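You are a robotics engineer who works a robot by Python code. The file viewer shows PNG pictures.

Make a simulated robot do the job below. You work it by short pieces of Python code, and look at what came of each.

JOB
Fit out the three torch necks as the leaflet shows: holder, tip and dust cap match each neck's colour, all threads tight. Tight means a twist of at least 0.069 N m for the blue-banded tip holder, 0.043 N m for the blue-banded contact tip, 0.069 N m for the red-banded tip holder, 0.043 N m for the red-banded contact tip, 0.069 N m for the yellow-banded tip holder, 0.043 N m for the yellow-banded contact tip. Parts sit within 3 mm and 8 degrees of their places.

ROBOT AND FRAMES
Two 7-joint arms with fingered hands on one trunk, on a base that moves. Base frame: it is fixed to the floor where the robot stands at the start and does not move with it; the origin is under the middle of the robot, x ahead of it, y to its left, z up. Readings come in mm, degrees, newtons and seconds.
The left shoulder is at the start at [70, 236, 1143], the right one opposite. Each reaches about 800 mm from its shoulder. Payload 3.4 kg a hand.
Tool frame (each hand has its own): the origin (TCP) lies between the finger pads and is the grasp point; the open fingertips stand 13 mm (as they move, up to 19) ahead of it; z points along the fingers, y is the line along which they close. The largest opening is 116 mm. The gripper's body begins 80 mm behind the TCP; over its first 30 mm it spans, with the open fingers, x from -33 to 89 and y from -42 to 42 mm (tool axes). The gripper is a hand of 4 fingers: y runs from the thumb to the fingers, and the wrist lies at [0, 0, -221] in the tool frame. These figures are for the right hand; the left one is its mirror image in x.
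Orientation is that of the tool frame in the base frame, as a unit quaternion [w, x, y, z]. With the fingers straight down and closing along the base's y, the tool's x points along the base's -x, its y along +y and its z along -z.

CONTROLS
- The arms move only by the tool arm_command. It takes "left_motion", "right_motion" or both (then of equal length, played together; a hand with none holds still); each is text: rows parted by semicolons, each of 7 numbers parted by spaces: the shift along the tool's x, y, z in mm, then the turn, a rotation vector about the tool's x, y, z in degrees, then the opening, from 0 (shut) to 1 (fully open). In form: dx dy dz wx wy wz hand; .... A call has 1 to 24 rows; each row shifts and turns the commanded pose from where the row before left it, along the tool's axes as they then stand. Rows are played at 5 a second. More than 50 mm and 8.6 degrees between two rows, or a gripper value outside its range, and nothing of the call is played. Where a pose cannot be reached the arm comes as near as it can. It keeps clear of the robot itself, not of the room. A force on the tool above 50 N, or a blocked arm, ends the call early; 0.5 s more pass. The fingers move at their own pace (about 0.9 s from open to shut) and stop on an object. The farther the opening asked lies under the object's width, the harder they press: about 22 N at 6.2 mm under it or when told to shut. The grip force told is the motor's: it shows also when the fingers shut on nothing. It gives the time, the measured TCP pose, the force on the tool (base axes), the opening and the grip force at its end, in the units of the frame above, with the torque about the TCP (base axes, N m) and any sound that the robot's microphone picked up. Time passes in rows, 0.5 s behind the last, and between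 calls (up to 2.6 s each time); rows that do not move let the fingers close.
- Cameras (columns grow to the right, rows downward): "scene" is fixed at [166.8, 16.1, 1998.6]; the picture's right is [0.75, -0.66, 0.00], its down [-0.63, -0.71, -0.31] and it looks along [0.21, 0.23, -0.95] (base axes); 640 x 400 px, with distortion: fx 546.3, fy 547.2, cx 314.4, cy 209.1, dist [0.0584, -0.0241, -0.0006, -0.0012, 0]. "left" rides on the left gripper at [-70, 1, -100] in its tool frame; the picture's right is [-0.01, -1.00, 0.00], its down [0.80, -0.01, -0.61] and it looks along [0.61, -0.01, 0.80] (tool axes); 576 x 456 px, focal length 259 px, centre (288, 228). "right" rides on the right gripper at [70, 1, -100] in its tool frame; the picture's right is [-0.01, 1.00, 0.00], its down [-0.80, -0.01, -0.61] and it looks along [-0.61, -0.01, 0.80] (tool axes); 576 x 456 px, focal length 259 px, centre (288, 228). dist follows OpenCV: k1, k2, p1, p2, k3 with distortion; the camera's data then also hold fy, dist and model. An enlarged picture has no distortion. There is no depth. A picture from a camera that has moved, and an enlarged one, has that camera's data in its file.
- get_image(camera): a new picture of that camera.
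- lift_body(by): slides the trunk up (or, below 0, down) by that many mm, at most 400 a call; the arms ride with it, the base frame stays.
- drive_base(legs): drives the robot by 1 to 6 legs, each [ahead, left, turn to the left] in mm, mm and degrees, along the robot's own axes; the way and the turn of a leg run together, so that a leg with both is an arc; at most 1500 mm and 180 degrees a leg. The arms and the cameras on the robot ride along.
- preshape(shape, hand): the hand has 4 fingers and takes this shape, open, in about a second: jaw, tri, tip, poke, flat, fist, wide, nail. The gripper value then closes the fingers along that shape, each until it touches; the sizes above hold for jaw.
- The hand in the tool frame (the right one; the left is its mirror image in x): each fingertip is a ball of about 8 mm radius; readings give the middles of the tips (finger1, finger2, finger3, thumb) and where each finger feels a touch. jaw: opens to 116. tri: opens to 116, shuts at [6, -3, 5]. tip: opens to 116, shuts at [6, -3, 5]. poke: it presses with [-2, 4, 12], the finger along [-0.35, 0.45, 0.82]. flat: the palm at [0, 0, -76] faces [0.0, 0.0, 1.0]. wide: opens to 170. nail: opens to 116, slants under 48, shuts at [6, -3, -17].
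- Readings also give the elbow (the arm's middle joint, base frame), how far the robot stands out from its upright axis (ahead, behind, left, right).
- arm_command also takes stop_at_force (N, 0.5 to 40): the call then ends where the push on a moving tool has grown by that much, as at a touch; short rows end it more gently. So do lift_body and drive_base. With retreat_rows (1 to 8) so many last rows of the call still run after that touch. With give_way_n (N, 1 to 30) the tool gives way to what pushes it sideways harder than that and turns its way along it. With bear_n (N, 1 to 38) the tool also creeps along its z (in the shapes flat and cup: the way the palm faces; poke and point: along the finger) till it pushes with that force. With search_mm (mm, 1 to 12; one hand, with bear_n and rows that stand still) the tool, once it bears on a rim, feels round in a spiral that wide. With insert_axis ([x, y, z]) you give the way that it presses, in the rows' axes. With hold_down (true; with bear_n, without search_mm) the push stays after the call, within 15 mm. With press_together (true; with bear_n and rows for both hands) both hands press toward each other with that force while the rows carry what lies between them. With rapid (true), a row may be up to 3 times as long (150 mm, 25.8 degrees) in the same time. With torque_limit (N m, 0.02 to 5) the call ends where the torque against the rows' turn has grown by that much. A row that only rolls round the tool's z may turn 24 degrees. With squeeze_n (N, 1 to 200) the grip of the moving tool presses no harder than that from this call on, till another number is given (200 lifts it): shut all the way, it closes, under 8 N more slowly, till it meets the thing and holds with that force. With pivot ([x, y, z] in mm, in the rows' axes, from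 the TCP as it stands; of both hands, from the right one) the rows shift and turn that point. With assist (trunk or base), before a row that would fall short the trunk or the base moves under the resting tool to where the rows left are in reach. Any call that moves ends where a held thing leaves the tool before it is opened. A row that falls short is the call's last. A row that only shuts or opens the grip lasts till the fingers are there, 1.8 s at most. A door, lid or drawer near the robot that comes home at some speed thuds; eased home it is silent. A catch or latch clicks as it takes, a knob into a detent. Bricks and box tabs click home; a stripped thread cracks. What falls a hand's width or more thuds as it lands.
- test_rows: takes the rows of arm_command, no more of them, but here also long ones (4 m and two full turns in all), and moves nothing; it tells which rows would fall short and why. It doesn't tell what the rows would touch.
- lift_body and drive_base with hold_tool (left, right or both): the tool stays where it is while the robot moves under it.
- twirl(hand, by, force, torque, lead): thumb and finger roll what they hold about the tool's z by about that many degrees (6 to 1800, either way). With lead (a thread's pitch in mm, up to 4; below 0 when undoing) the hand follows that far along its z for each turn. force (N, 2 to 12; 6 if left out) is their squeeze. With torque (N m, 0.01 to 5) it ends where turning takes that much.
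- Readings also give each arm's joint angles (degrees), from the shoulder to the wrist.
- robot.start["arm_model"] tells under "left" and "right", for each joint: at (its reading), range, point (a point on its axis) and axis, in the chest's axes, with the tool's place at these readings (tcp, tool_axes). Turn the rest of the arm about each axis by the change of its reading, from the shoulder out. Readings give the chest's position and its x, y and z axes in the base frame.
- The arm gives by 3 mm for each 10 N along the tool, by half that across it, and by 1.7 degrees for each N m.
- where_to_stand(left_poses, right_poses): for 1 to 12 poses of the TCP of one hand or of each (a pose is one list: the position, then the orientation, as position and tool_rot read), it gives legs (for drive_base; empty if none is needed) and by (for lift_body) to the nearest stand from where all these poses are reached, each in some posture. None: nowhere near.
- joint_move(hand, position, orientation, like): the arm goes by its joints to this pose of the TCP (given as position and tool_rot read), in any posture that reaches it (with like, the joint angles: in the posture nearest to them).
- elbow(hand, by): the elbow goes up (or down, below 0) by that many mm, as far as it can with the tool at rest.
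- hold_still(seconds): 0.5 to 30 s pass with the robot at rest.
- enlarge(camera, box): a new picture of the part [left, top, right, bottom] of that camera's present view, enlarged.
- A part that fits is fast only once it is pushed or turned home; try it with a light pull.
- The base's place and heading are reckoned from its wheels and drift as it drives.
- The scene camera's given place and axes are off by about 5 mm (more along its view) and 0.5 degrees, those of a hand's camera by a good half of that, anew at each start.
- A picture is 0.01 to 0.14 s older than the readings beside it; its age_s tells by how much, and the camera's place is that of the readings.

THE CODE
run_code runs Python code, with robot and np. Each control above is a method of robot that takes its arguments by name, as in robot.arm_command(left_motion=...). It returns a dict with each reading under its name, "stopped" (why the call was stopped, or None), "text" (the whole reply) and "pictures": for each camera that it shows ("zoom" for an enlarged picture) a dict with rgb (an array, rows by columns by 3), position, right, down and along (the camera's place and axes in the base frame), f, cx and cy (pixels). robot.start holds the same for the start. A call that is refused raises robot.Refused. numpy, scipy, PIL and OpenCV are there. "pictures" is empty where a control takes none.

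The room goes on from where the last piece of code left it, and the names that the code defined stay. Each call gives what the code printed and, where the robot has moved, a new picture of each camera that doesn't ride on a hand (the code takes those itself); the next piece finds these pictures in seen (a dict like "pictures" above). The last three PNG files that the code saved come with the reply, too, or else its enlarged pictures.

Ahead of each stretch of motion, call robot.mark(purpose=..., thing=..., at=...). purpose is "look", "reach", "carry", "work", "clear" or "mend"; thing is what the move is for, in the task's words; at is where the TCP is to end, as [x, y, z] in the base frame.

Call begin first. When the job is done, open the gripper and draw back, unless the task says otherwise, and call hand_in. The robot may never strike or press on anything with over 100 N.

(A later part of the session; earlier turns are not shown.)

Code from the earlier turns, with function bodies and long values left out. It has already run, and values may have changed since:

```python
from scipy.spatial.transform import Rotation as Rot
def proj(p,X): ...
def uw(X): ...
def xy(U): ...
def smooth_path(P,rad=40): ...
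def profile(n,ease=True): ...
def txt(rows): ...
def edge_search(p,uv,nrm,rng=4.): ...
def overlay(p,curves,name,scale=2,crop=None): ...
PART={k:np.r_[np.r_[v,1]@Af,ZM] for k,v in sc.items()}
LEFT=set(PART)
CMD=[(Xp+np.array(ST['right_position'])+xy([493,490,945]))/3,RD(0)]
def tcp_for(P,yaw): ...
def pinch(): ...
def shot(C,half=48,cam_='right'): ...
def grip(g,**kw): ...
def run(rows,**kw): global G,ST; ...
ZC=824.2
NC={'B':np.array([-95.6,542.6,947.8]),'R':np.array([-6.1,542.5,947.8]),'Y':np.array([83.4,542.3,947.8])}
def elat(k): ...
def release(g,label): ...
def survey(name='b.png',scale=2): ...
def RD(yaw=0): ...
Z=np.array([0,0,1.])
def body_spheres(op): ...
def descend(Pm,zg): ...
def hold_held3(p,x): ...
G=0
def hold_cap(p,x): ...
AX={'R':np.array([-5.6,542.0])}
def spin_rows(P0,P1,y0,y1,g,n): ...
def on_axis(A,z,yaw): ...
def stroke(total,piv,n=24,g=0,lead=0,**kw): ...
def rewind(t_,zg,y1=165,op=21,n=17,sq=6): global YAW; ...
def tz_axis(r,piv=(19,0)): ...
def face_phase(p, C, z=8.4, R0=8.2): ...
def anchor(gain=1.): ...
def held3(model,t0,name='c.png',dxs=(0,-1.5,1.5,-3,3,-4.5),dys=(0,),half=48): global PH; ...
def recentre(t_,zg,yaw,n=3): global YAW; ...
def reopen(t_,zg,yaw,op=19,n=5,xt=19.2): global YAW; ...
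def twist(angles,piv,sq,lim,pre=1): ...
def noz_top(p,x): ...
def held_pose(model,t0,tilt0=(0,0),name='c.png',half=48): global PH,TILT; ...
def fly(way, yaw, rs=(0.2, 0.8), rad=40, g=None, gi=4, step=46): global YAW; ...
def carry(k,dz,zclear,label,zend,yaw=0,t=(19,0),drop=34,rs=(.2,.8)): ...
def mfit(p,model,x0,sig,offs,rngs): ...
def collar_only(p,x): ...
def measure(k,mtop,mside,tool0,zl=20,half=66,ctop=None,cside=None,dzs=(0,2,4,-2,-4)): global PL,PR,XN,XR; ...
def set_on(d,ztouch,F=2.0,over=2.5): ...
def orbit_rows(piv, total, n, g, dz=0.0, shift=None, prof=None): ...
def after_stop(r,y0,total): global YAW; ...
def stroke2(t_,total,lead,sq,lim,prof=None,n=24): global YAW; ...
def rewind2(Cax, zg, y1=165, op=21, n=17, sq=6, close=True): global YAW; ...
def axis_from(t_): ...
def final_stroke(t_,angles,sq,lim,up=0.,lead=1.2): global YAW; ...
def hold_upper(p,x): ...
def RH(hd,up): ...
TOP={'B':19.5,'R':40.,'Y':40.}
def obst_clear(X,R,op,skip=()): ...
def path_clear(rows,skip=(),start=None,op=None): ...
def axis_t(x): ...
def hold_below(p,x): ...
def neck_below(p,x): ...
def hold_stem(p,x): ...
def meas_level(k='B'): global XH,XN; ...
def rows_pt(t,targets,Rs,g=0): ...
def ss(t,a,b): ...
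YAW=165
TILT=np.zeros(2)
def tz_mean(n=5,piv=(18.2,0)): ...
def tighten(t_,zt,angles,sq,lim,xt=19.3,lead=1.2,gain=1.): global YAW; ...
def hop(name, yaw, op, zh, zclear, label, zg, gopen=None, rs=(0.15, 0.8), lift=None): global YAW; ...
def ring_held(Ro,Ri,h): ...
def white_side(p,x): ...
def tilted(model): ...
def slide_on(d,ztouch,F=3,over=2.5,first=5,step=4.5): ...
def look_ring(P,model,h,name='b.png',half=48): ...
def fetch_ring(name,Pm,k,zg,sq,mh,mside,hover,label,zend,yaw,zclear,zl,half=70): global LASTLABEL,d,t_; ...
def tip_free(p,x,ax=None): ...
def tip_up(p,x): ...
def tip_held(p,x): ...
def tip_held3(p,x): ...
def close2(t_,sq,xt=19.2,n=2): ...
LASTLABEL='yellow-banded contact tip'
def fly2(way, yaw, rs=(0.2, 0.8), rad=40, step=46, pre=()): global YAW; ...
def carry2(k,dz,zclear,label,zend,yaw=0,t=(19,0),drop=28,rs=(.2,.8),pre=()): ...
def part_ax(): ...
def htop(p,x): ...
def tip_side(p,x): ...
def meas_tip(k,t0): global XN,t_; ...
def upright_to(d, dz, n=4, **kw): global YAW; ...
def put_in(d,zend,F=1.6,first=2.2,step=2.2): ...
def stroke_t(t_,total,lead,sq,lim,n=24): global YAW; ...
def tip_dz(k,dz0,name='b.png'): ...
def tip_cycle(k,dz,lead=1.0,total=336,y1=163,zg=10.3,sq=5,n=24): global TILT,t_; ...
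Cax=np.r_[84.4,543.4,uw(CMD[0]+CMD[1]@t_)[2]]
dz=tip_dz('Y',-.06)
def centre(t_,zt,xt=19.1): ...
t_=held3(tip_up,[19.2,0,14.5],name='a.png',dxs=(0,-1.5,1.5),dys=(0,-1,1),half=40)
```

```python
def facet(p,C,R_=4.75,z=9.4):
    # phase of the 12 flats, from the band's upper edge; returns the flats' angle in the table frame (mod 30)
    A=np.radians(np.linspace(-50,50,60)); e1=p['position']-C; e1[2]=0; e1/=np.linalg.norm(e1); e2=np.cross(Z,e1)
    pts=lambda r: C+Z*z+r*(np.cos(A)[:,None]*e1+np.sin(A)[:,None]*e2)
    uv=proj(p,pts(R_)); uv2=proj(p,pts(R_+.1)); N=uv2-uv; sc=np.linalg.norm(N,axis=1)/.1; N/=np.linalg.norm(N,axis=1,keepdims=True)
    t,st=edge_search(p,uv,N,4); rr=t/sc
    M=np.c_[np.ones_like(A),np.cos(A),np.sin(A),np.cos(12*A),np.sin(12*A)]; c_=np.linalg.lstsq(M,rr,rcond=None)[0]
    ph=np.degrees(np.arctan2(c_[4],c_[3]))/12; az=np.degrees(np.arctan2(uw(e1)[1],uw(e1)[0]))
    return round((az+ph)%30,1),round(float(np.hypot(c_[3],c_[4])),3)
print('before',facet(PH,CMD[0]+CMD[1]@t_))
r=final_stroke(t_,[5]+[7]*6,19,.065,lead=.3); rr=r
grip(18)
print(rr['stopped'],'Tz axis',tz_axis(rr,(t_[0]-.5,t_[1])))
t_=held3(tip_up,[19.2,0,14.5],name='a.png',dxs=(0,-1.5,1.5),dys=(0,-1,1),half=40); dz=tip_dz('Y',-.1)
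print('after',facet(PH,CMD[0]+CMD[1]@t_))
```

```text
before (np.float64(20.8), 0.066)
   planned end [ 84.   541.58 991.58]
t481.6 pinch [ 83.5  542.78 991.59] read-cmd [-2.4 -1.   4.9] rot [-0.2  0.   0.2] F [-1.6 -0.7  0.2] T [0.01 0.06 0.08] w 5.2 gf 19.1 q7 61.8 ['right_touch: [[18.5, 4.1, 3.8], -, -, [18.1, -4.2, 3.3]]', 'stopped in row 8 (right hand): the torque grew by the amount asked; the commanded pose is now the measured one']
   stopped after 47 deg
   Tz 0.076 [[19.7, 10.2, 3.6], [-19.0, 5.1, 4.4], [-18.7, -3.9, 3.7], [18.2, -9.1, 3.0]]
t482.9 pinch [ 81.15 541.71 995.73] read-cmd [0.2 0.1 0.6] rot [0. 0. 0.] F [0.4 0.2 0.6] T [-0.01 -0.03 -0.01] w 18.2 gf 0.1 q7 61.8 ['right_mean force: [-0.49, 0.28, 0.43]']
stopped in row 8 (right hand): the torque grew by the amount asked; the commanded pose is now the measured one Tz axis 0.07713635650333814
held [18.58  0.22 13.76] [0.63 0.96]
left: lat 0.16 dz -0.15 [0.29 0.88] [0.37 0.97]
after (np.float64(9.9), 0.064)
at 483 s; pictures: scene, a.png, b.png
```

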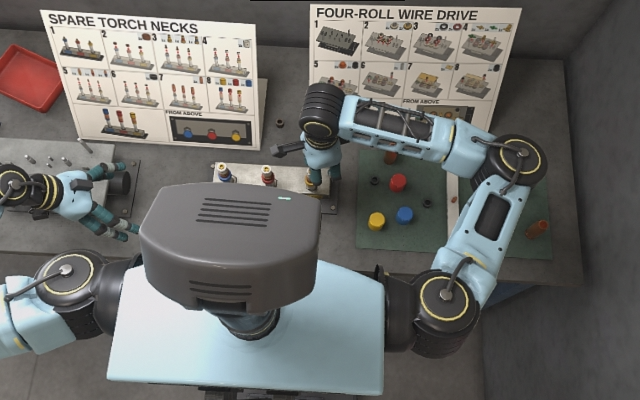

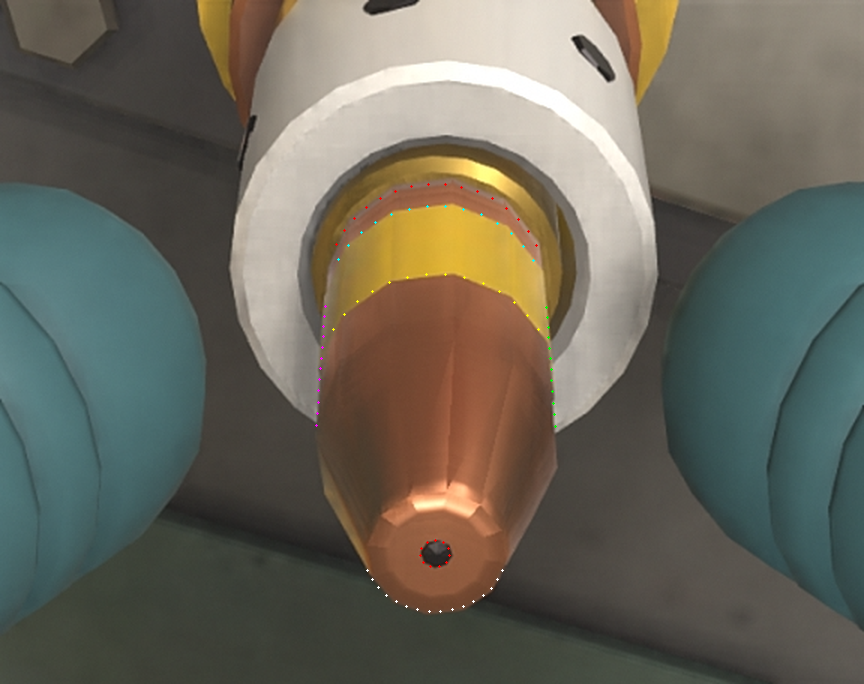

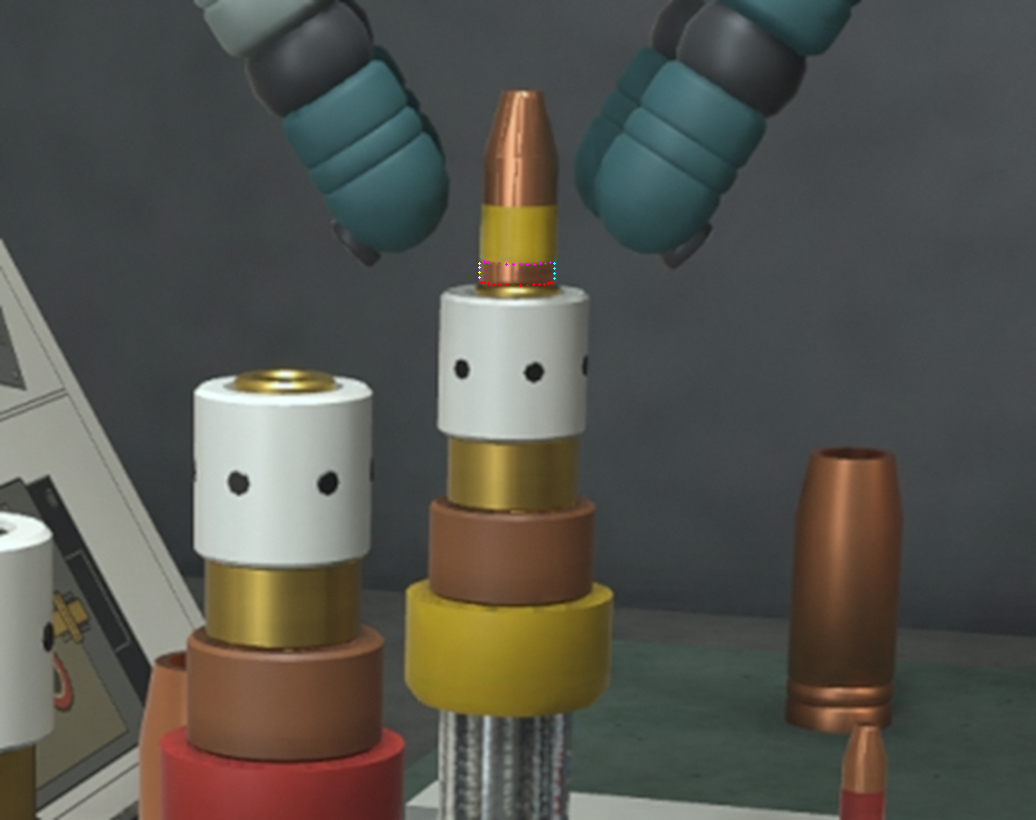

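```python
TOP['Y']=63.
HELD=[]   # spheres of what is held, tool frame
_bs=body_spheres
def body_spheres(op): return np.vstack([_bs(op)]+[np.array(HELD,float)]) if HELD else _bs(op)
def fly2(way,yaw,rs=(.2,.8),rad=40,step=46,pre=(),g=None,gi=4,skip=(),minc=4):
    global YAW
    P0=pinch()+[0,0,sum(pre)]; pts,dd=smooth_path([P0]+list(way),rad); y0=YAW; n=3
    ys=lambda s: y0+(yaw-y0)*np.clip((s-rs[0])/(rs[1]-rs[0]),0,1)
    while np.diff(profile(n)).max()*dd[-1]>step or np.abs(np.diff(ys(profile(n)))).max()>15: n+=1
    rows=[np.r_[CMD[1].T@[0,0,p_],0,0,0,G/116] for p_ in pre]; Xp,Rp=CMD[0]+[0,0,sum(pre)],CMD[1]
    for i,t in enumerate(profile(n)[1:]):
        y=ys(t); X=tcp_for(np.array([np.interp(t*dd[-1],dd,pts[:,k]) for k in range(3)]),y); R=RD(y)
        rows.append(np.r_[Rp.T@(X-Xp),np.degrees(Rot.from_matrix(Rp.T@R).as_rotvec()),(G if g is None or i<gi else g)/116]); Xp,Rp=X,R
    t=robot.test_rows(right_motion=txt(rows))['text']
    if not t.startswith('every'): print(t); raise Exception('reach')
    pc=path_clear(rows,skip=tuple(skip)+('table',))[len(pre)+1:]; m=min(pc,key=lambda t:t[0]); print('   clearance',m,'rows',len(rows))
    if m[0]<minc: print(pc); raise Exception('clearance')
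    fast=max(np.linalg.norm(w[3:6]) for w in rows)>8.55 or max(np.linalg.norm(w[:3]) for w in rows)>49.5
    r=run(rows,**(dict(rapid=True) if fast else {})); YAW=yaw; return r
def hop(name,yaw,op,zh,zclear,label,zg,gopen=None,rs=(.15,.8),lift=None,frm=None):
    P=np.r_[PART[name][:2]+[.3,.5],ZC]; P0=pinch(); HELD.clear()
    if gopen is not None: release(gopen,LASTLABEL)
    robot.mark(purpose='reach',thing=label,at=list(tcp_for(P+[0,0,zg],yaw)))
    way=[np.r_[P0[:2],lift or zclear+10],np.r_[max(P0[0]+60,160),(P0[1]*2+P[1])/3,zclear],np.r_[P[:2],max(min(zclear,ZC+145),ZC+zh+25)],P+[0,0,zh]]
    fly2(way,yaw,rs=rs,rad=45,g=op if abs(op-G)>=3 else None,skip=(name,)+(('neck'+frm,) if frm else ())); return P
def carry2(k,dz,zclear,label,zend,yaw=0,t=(19,0),drop=28,rs=(.2,.8),pre=(),lift=95):
    N=NC[k]; P=pinch()
    robot.mark(purpose='carry',thing=label,at=list(tcp_for(N+[0,0,zend],yaw)))
    E=on_axis(AX[k],N[2]+dz,yaw)-uw(RD(yaw)@[t[0]-19,t[1],0]); zt=max(zclear,E[2]+drop)
    return fly2([np.r_[P[:2],max(ZC+140,P[2]+lift)],np.r_[max(180,min(P[0]-40,260)),(P[1]+2*N[1])/3,zclear],np.r_[E[:2],zt+8],E],yaw,rs=rs,pre=pre,skip=('neck'+k,))
def look_tip(P,name='b.png'):
    ps=shot(xy(P+[0,0,20]),half=40)
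    x,q=mfit(ps,tip_up,xy(P+[0,0,9.3]),[3,3,1.2],[np.array([a,b,0]) for a in (-2,0,2) for b in (-2,0,2)],(14,8,4,2.5,2)); print('found',uw(x[:3]),q)
    overlay(ps,[proj(ps,c_) for c_ in tip_up(ps,x)],name,1.2); return uw(x[:3]),q
P=hop('tipR',15,21,50,1040,'red-banded contact tip',18.3,frm='Y')
anchor(); p=survey('a.png',1.5)
Pm,q=look_tip(P)
```

```text
clearance (42.5, 'blackA') rows 12
t486.6 pinch [403.73 548.36 874.2 ] read-cmd [ 0.8  1.3 -0.7] rot [0.  0.1 0.3] F [ 0.4  0.6 -0.1] T [0.01 0.   0.  ] w 21.2 gf 0.0 q7 -73.2 []
found [403.19 550.19 833.03] [0.42 0.94]
at 487 s; pictures: scene, a.png, b.png
```

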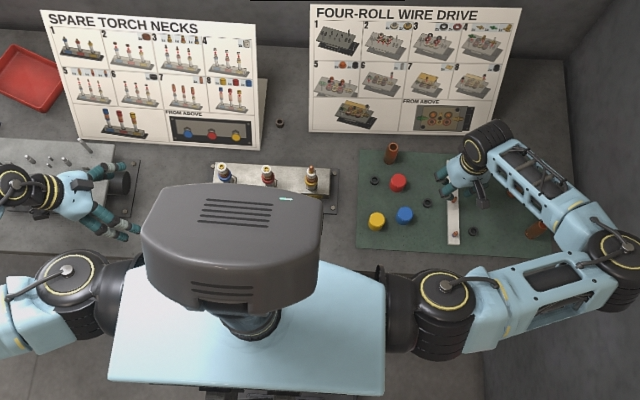

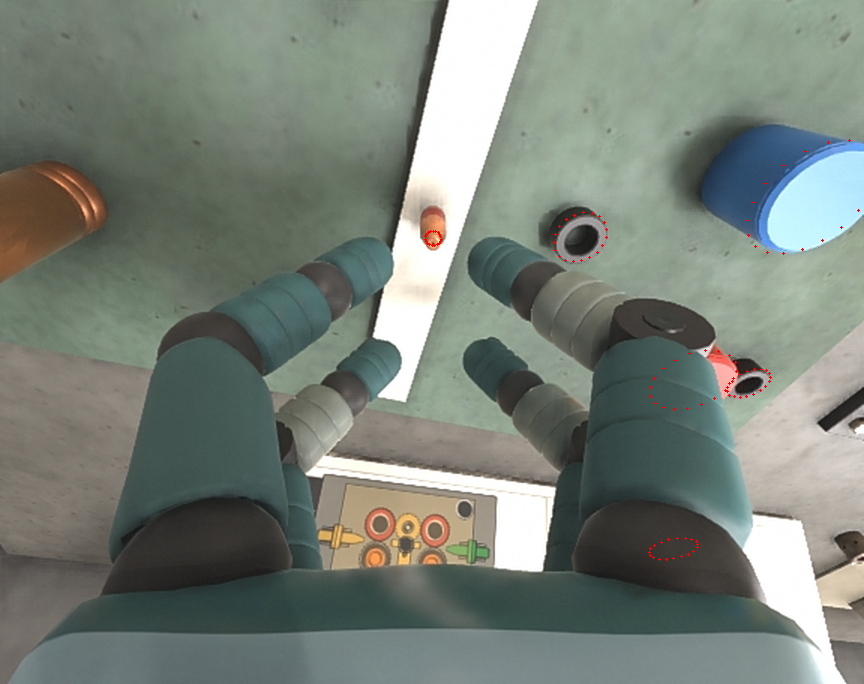

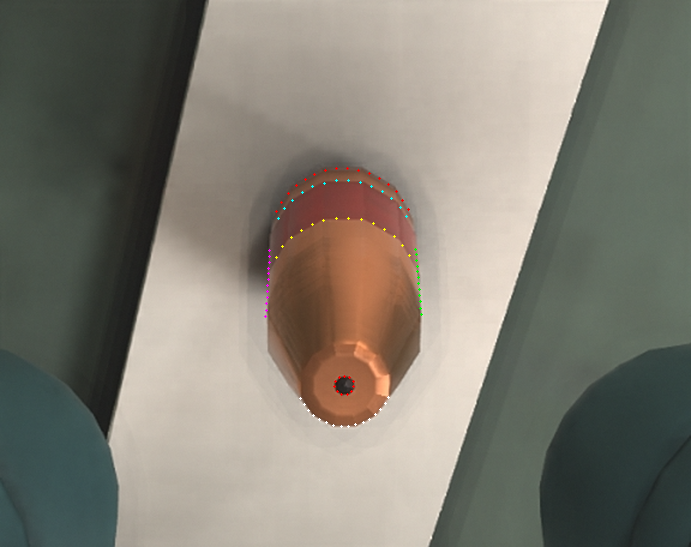

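```python
def pick_tip(name,Pm,label):
    global t_,LASTLABEL
    descend(Pm,10)
    t_=held3(tip_up,[19.2,0,15],name='a.png',dxs=(0,-1.5,1.5),dys=(0,-1,1),half=40)
    assert abs(t_[0]-19.1)<1.6 and abs(t_[1])<2
    close2(t_,4,xt=19.1); LEFT.discard(name); LASTLABEL=label
    t_=held_pose(tip_held,[19.2,0,15],name='b.png',half=40); HELD[:]=[(19,0,17,5)]
pick_tip('tipR',Pm,'red-banded contact tip')
```

```text
t487.9 pinch [403.19 550.19 843.03] read-cmd [0.3 0.4 2.1] rot [-0.1  0.1 -0.3] F [-0.8  0.4  0. ] T [-0.01 -0.03  0.02] w 21.2 gf 0.0 q7 -72.7 []
held [19.24 -0.58 15.65] [0.55 0.8 ]
t489.2 pinch [403.78 550.2  843.03] read-cmd [1.8 0.4 2.1] rot [-0.1  0.1 -0.3] F [0.1 0.  0.2] T [-0.01 -0.02  0.02] w 2.6 gf 3.7 q7 -72.9 ['right_mean force: [0.45, -0.56, 0.05]', 'right_touch: [[19.0, 6.4, 4.5], -, -, [19.0, -3.6, 4.9]]']
   tips [[18.6, 11.5, 4.7], [-18.5, 7.1, 4.4], [-18.9, -5.2, 4.8], [19.1, -8.9, 5.3]]
held [19.26  1.02 15.26] tilt [-0.22  2.22] [0.6  0.94]
at 489 s; pictures: scene, a.png, b.png
```

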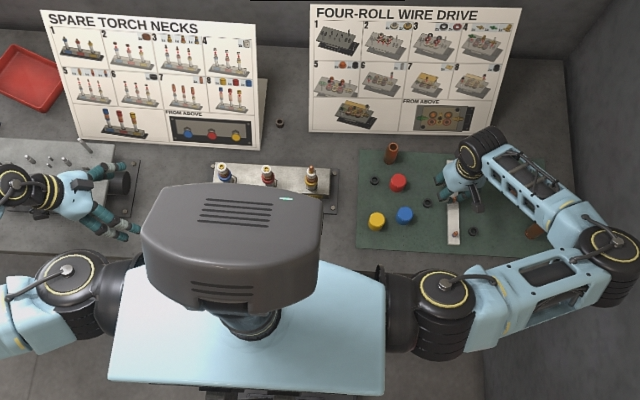

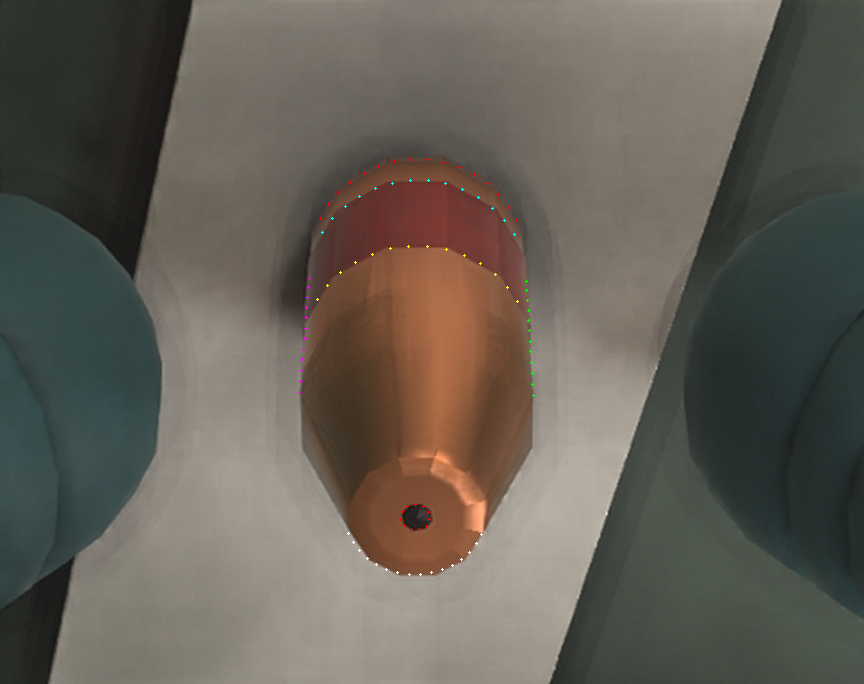

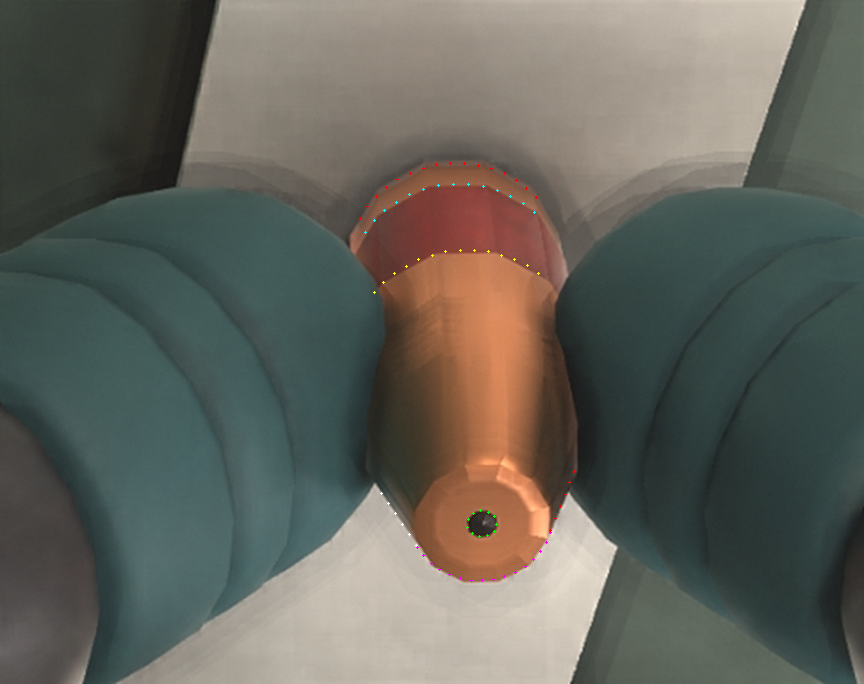

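```python
r=carry2('R',51+10.3,1055,LASTLABEL,55,yaw=163,t=(19.2,1.0),pre=(4,8),rs=(.25,.92))
d=meas_tip('R',t_)
```

```text
clearance (32.3, 'neckY') rows 19
t494.3 pinch [  -6.72  543.86 1009.1 ] read-cmd [0.5 1.  2.6] rot [-0.2 -0.1 -0.2] F [-0.4  0.4  0.6] T [ 0.02 -0.02  0.02] w 2.1 gf 4.0 q7 -161.9 ['right_touch: [[19.2, 6.1, 3.7], -, -, [19.5, -2.7, 5.4]]']
held [19.16  1.28 15.46] tilt [-0.44  1.2 ] [0.65 0.99]
top [ -6.29 543.14 985.93] [0.35 0.86] | right d [ 0.83  0.5  12.71] lat 0.20 | left lat 0.44 dz 12.76 [0.41 0.78] [0.21 0.91] | fused shoulder [ 0.85  0.59 12.82] axis [ 0.02 -0.01  1.  ]
at 494 s; pictures: scene, a.png, b.png
```

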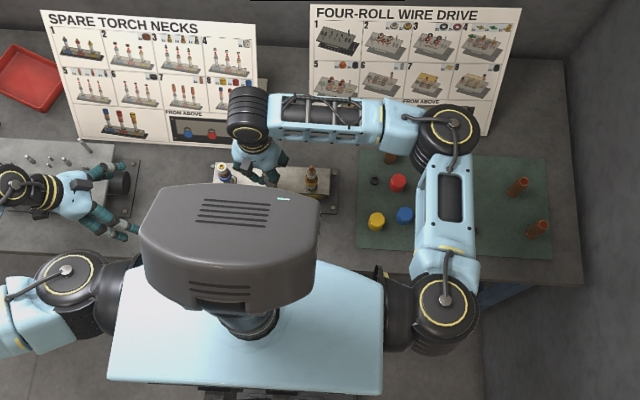

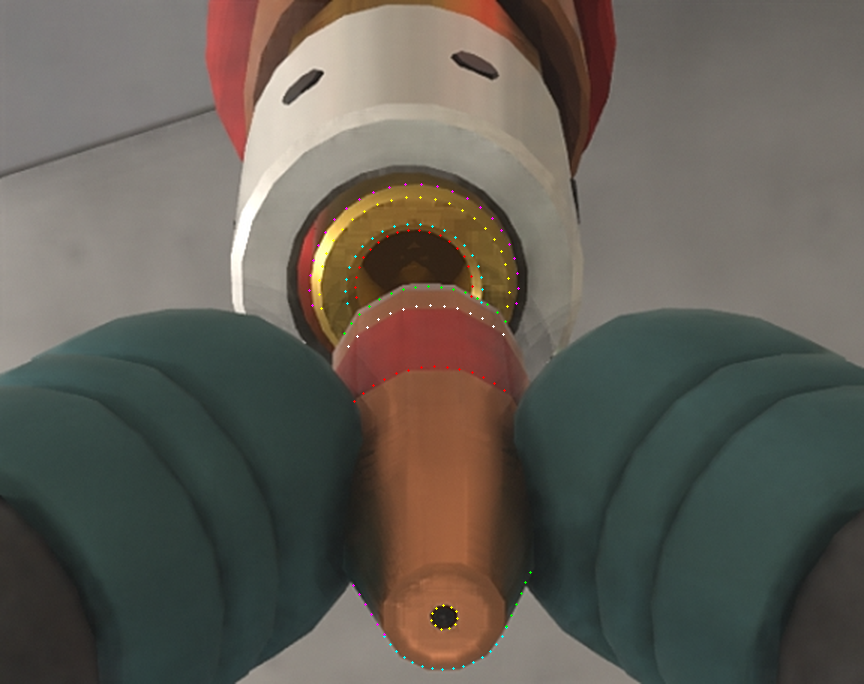

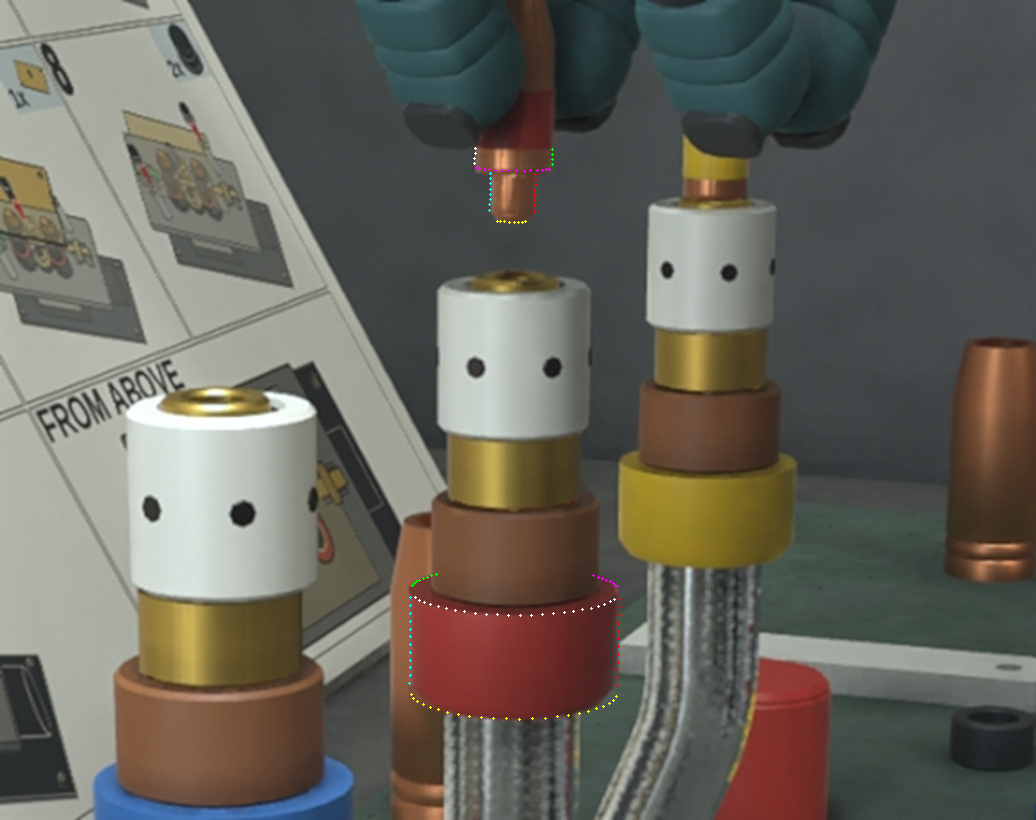

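```python
r=put_in(d,1.8,first=3.5,step=2.5)
d=meas_tip('R',t_)
```

```text
planned end [ -7.57 543.26 998.08]
t495.9 pinch [  -7.57  543.26 1000.31] read-cmd [-0.2  1.6  0.8] rot [ 0.2 -0.1 -0.2] F [ 0.1  0.7 -0.1] T [ 0.01  0.   -0.01] w 2.0 gf 3.8 q7 -161.7 ['right_touch: [[19.4, 4.7, 3.9], -, -, [19.3, -3.3, 5.5]]', "stopped in row 5 (right hand): the force on the tool changed by as much as was asked; the commanded pose now lies on the row's line, as far along as the tool got"]
held [18.84  1.28 15.67] tilt [-0.12  0.09] [0.64 0.99]
top [ -6.64 541.97 983.38] [0.39 0.85] | right d [0.25 0.77 6.26] lat 0.64 | left lat 0.15 dz 6.64 [0.36 0.78] [0.16 0.72] | fused shoulder [0.27 0.68 6.42] axis [ 0. -0.  1.]
at 496 s; pictures: scene, a.png, b.png
```

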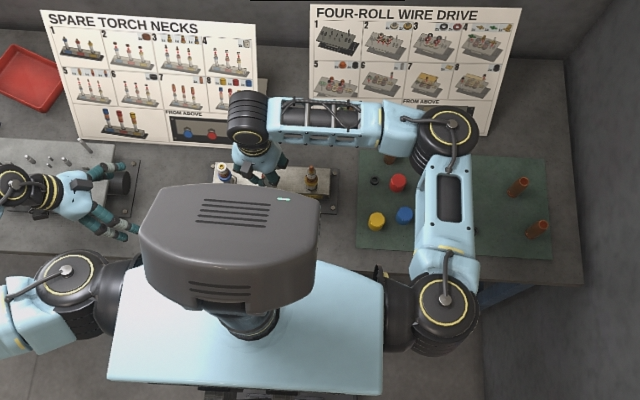

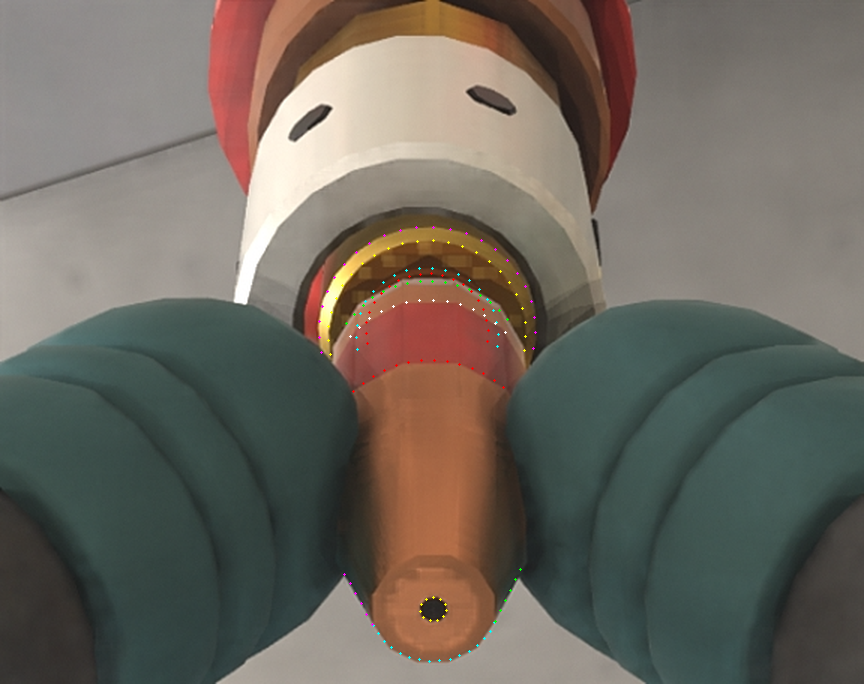

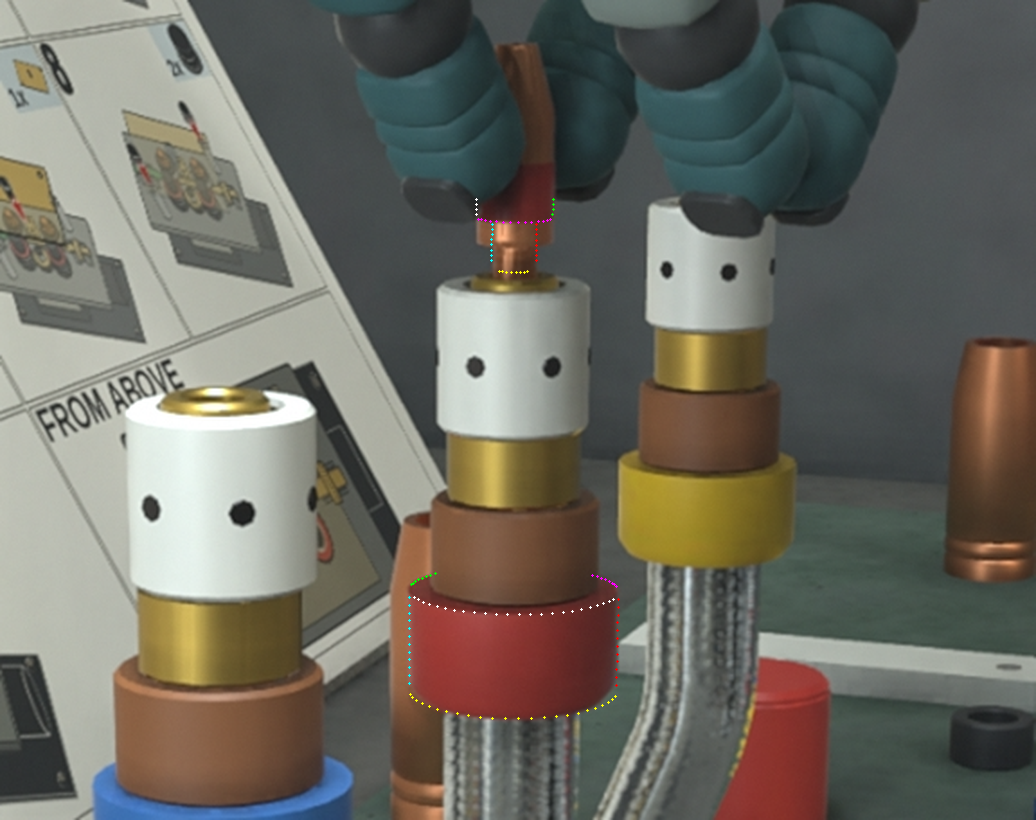

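```python
robot.mark(purpose='work',thing=LASTLABEL,at=list(tcp_for(np.r_[AX['R'],997],-173)))
dz=tip_dz('R',3.8,name=None); assert dz<4.4
r=stroke_t(t_,336,1.6,5,.12)
t_=held_pose(tip_held,t_,tilt0=tuple(TILT),name='a.png',half=40); dz0=dz; dz=tip_dz('R',dz-.85)
assert dz<dz0-.5 and not r['stopped']
for i in range(3):
    dz2=tip_cycle('R',dz,lead=.9,zg=10.)
    if dz2 is None: break
    dz=dz2
```

```text
left: lat 0.13 dz 4.00 [0.37 0.78] [0.3  0.88]
t501.2 pinch [ -8.1  542.78 998.82] read-cmd [0.6 0.7 2.2] rot [-0.1 -0.3  0.1] F [-0.1 -0.4  0.6] T [0.05 0.01 0.03] w 2.0 gf 5.2 q7 171.5 ['right_touch: [[18.3, 6.3, 5.1], -, -, [18.6, -4.1, 5.1]]']
   Tz 0.028
held [18.7   0.94 15.66] tilt [-0.84  0.33] [0.66 0.95]
left: lat 0.17 dz 2.77 [0.39 0.77] [0.92 0.85]
t507.4 pinch [ -6.72 542.56 998.16] read-cmd [-0.6  2.3  1.2] rot [ 0.   0.  -0.3] F [ 0.4  0.9 -0.6] T [-0.03  0.    0.02] w 4.9 gf 4.9 q7 -161.0 ['right_mean force: [0.25, 0.22, 0.31]', 'right_touch: [[19.2, 3.3, 4.7], -, -, [18.7, -5.1, 4.2]]']
held [18.68 -0.35 13.54] [0.54 0.99]
left: lat 0.05 dz 3.11 [0.36 0.8 ] [0.58 0.85]
t512.8 pinch [ -7.25 542.75 997.32] read-cmd [2.5 2.8 2.5] rot [-0.2 -0.3 -0.3] F [0.1 4.7 0. ] T [-0.03 -0.01  0.01] w 4.9 gf 4.7 q7 172.3 ['right_touch: [[17.1, 4.9, 4.9], -, -, [17.2, -4.8, 4.4]]']
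   Tz 0.022
held [18.78 -0.11 13.45] [0.64 0.96]
left: lat 0.01 dz 1.96 [0.4  0.83] [0.67 0.85]
t518.4 pinch [ -6.92 542.48 998.87] read-cmd [-0.6  2.1  2.7] rot [ 0.2 -0.1 -0.1] F [0.4 0.4 0.5] T [0.01 0.04 0.04] w 4.1 gf 5.2 q7 -161.1 ['right_mean force: [-0.51, 0.47, 0.07]', 'right_touch: [[18.5, 4.8, 4.4], -, -, [18.2, -4.7, 4.0]]']
held [19.37 -0.   15.9 ] [0.66 0.98]
left: lat 0.13 dz 2.26 [0.37 0.76] [0.65 0.85]
t523.7 pinch [ -7.18 542.51 998.03] read-cmd [0.5 2.4 3.4] rot [ 0.  -0.3 -0.3] F [ 0.3 -1.8 -0.2] T [-0.04  0.    0.02] w 2.4 gf 5.1 q7 172.0 ['right_touch: [[18.3, 3.5, 4.8], -, -, [18.9, -5.3, 4.7]]']
   Tz 0.021
held [19.55 -0.15 16.73] [0.79 0.98]
left: lat 0.18 dz 1.37 [0.38 0.81] [0.37 0.94]
t529.6 pinch [ -6.99 542.99 996.3 ] read-cmd [0.4 1.4 3. ] rot [ 0.1 -0.2 -0.5] F [-0.7 -0.6  0. ] T [-0.01 -0.02  0.01] w 1.8 gf 4.6 q7 -161.1 ['right_mean force: [-0.13, 0.25, 0.23]', 'right_touch: [[18.2, 5.2, 4.9], -, -, [17.9, -4.0, 5.2]]']
held [18.4   0.6  15.31] [0.69 0.98]
left: lat 0.15 dz 1.39 [0.38 0.78] [0.34 0.88]
t534.9 pinch [ -7.67 542.8  995.46] read-cmd [0.9 2.2 3.5] rot [-0.1 -0.2  0.2] F [-2.5 -0.3  0.9] T [-0.04 -0.04  0.06] w 2.0 gf 5.1 q7 171.7 ['right_touch: [[17.7, 4.8, 4.7], -, -, [18.2, -3.5, 4.5]]']
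   Tz 0.011
held [18.39  0.56 16.14] [0.64 0.96]
left: lat 0.08 dz 0.54 [0.33 0.82] [0.67 0.79]
at 535 s; pictures: scene, a.png, c.png, b.png
```

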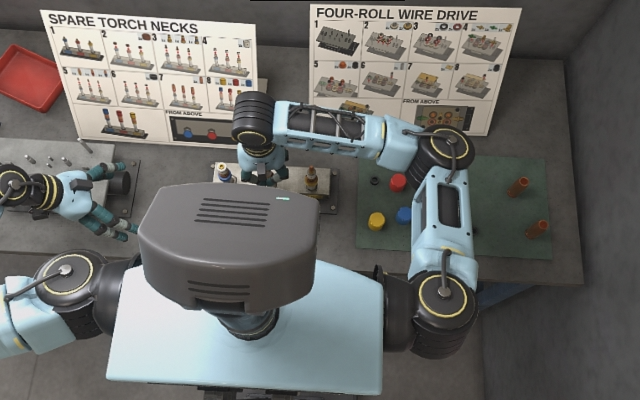

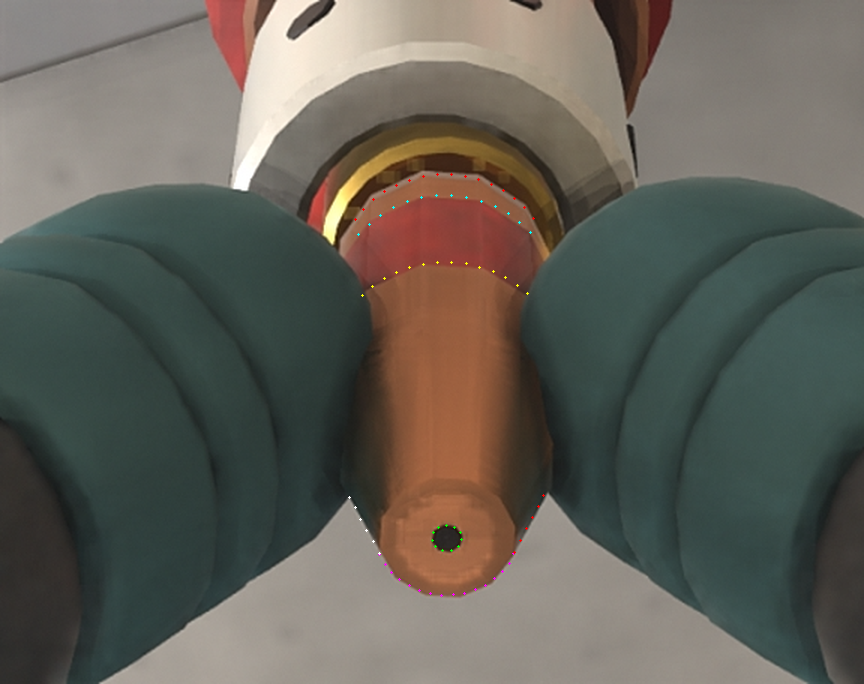

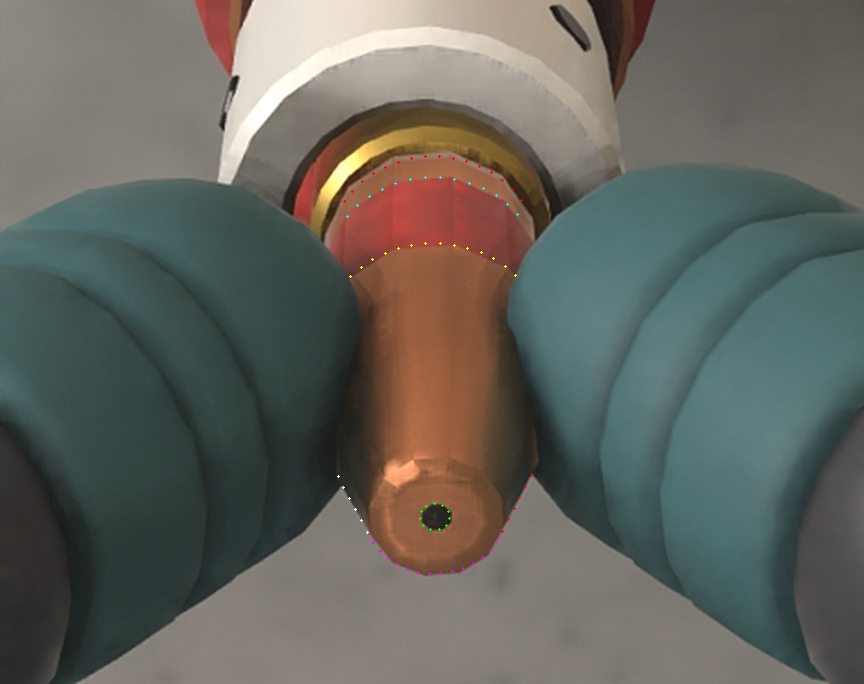

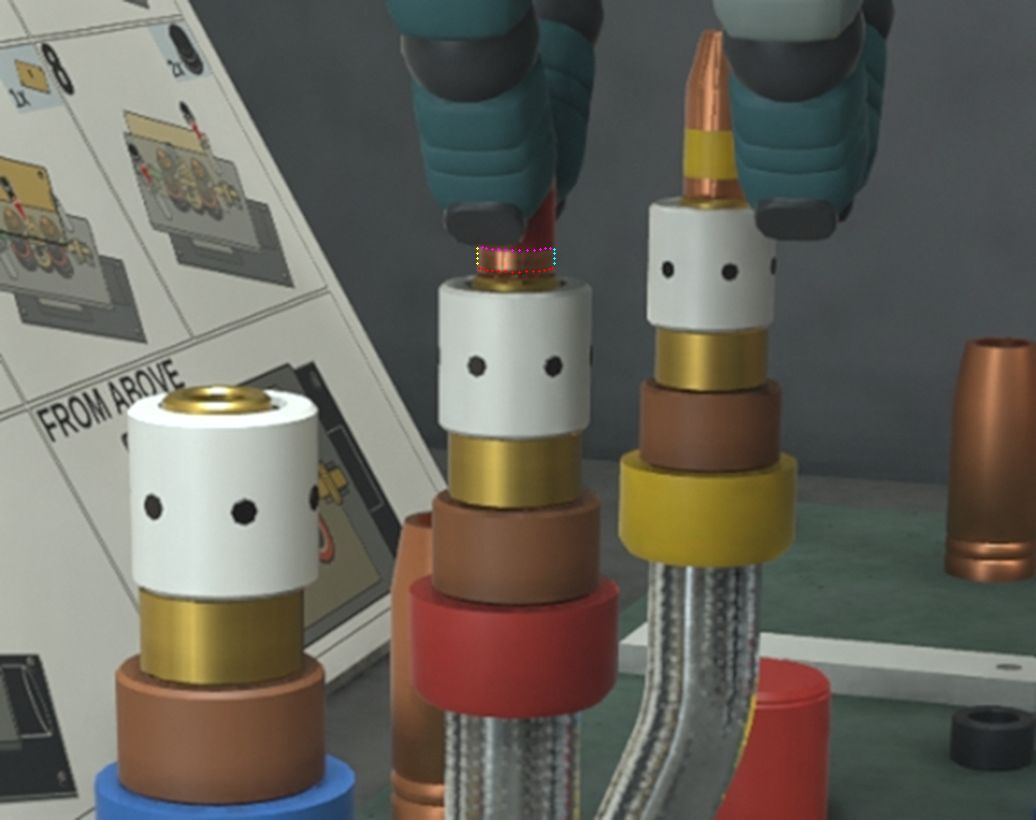

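```python
dz2=tip_cycle('R',dz,lead=.9,total=188,zg=9.2,n=14)
print(facet(PH,CMD[0]+CMD[1]@t_))
```

```text
t540.8 pinch [ -6.63 542.23 993.52] read-cmd [0.6 2.3 5. ] rot [ 0.  -0.2 -0.3] F [ 0.1 -0.4 -0.1] T [-0.01 -0.01 -0.03] w 6.1 gf 4.6 q7 -161.2 ['right_mean force: [-0.19, 0.06, 0.19]', 'right_touch: [[18.8, 3.4, 3.5], -, -, [18.4, -6.8, 3.8]]']
held [18.27 -0.98 14.27] [0.63 0.98]
left: lat 0.19 dz 0.54 [0.4  0.78] [0.58 0.79]
t544.3 pinch [ -9.69 539.7  993.05] read-cmd [-0.5  0.9  5.2] rot [ 0.2 -0.1 -0.3] F [ 0.6 -3.5  0.6] T [-0.02  0.01  0.05] w 4.8 gf 5.1 q7 20.1 ['right_touch: [[16.0, 2.2, 4.3], -, -, [16.6, -5.7, 4.3]]']
   Tz 0.011
held [16.62 -1.91 14.46] [0.51 0.87]
left: lat 0.11 dz 0.12 [0.44 0.88] [0.5  0.85]
(np.float64(18.4), 0.025)
at 544 s; pictures: scene, a.png, c.png, b.png
```

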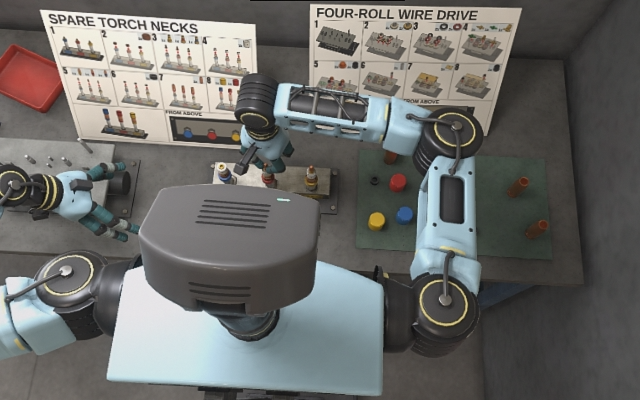

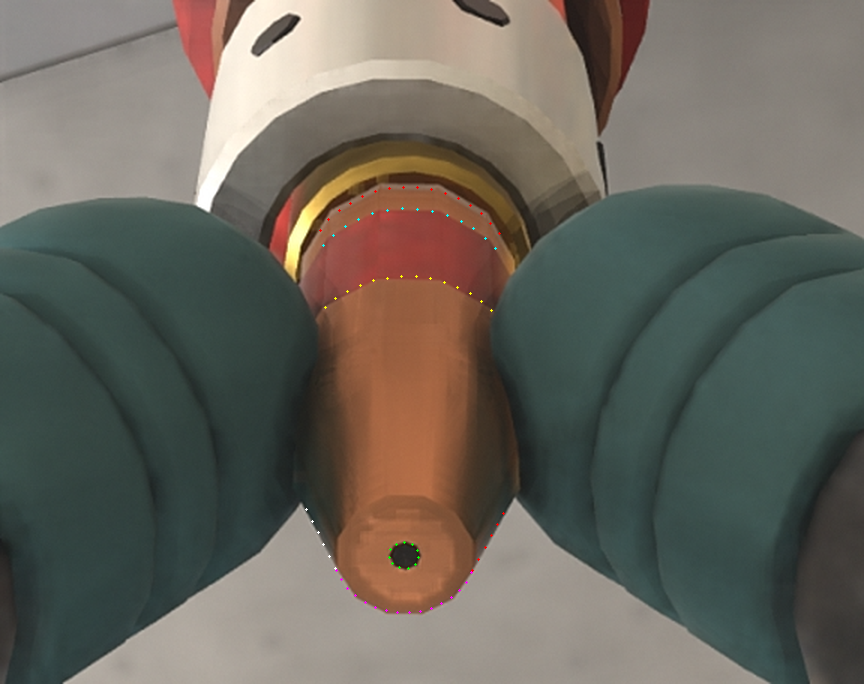

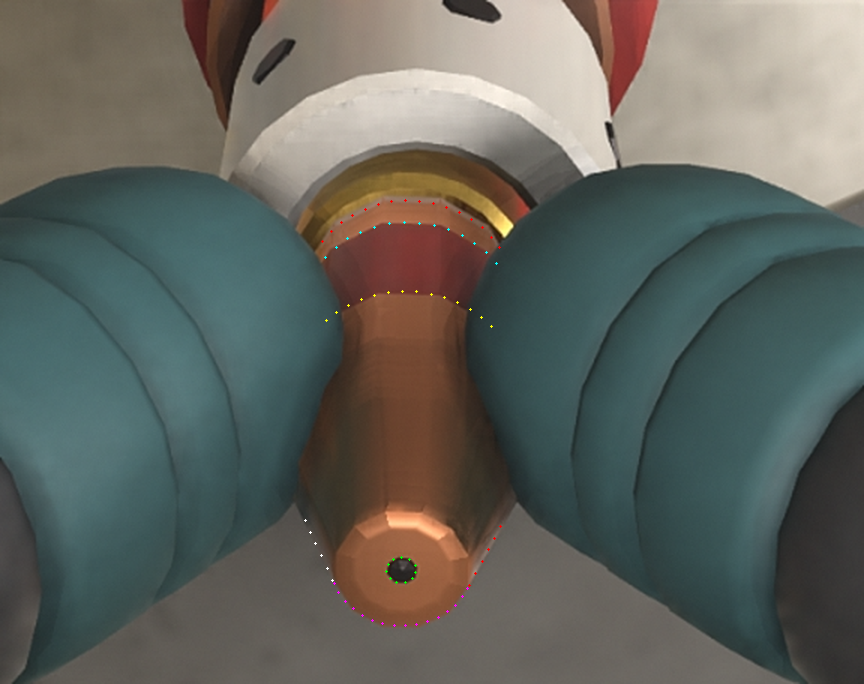

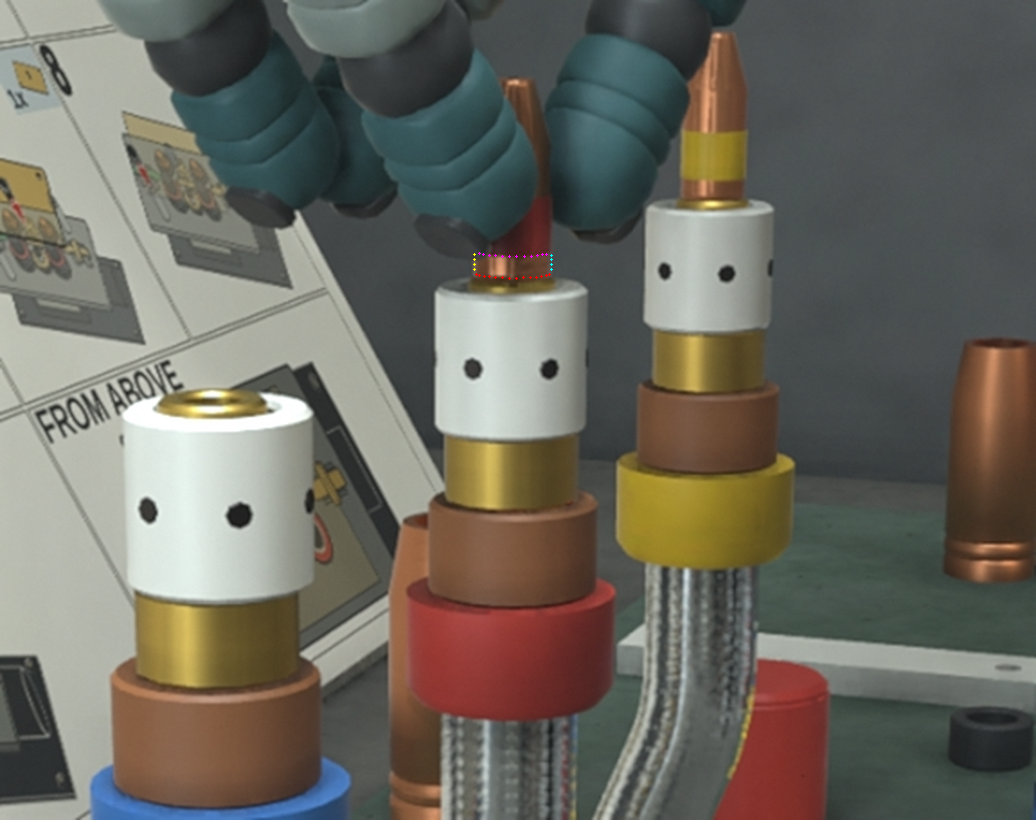

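```python
run([np.r_[np.zeros(6),18/116],np.r_[(t_[0]-19.1)*.8,t_[1]*.8,0,0,0,0,18/116]])
t_=held3(tip_up,[19.2,0,14.5],name='a.png',dxs=(0,-1.5,1.5),dys=(0,-1,1),half=40); print(facet(PH,CMD[0]+CMD[1]@t_))
```

```text
t545.8 pinch [ -7.47 540.85 993.05] read-cmd [-0.4  2.4  3.8] rot [ 0.2 -0.1 -0.2] F [0.6 0.  1. ] T [0.02 0.05 0.  ] w 17.7 gf 0.0 q7 19.8 []
held [19.47 -0.76 14.3 ] [0.55 0.97]
(np.float64(18.1), 0.069)
at 546 s; pictures: scene, a.png
```

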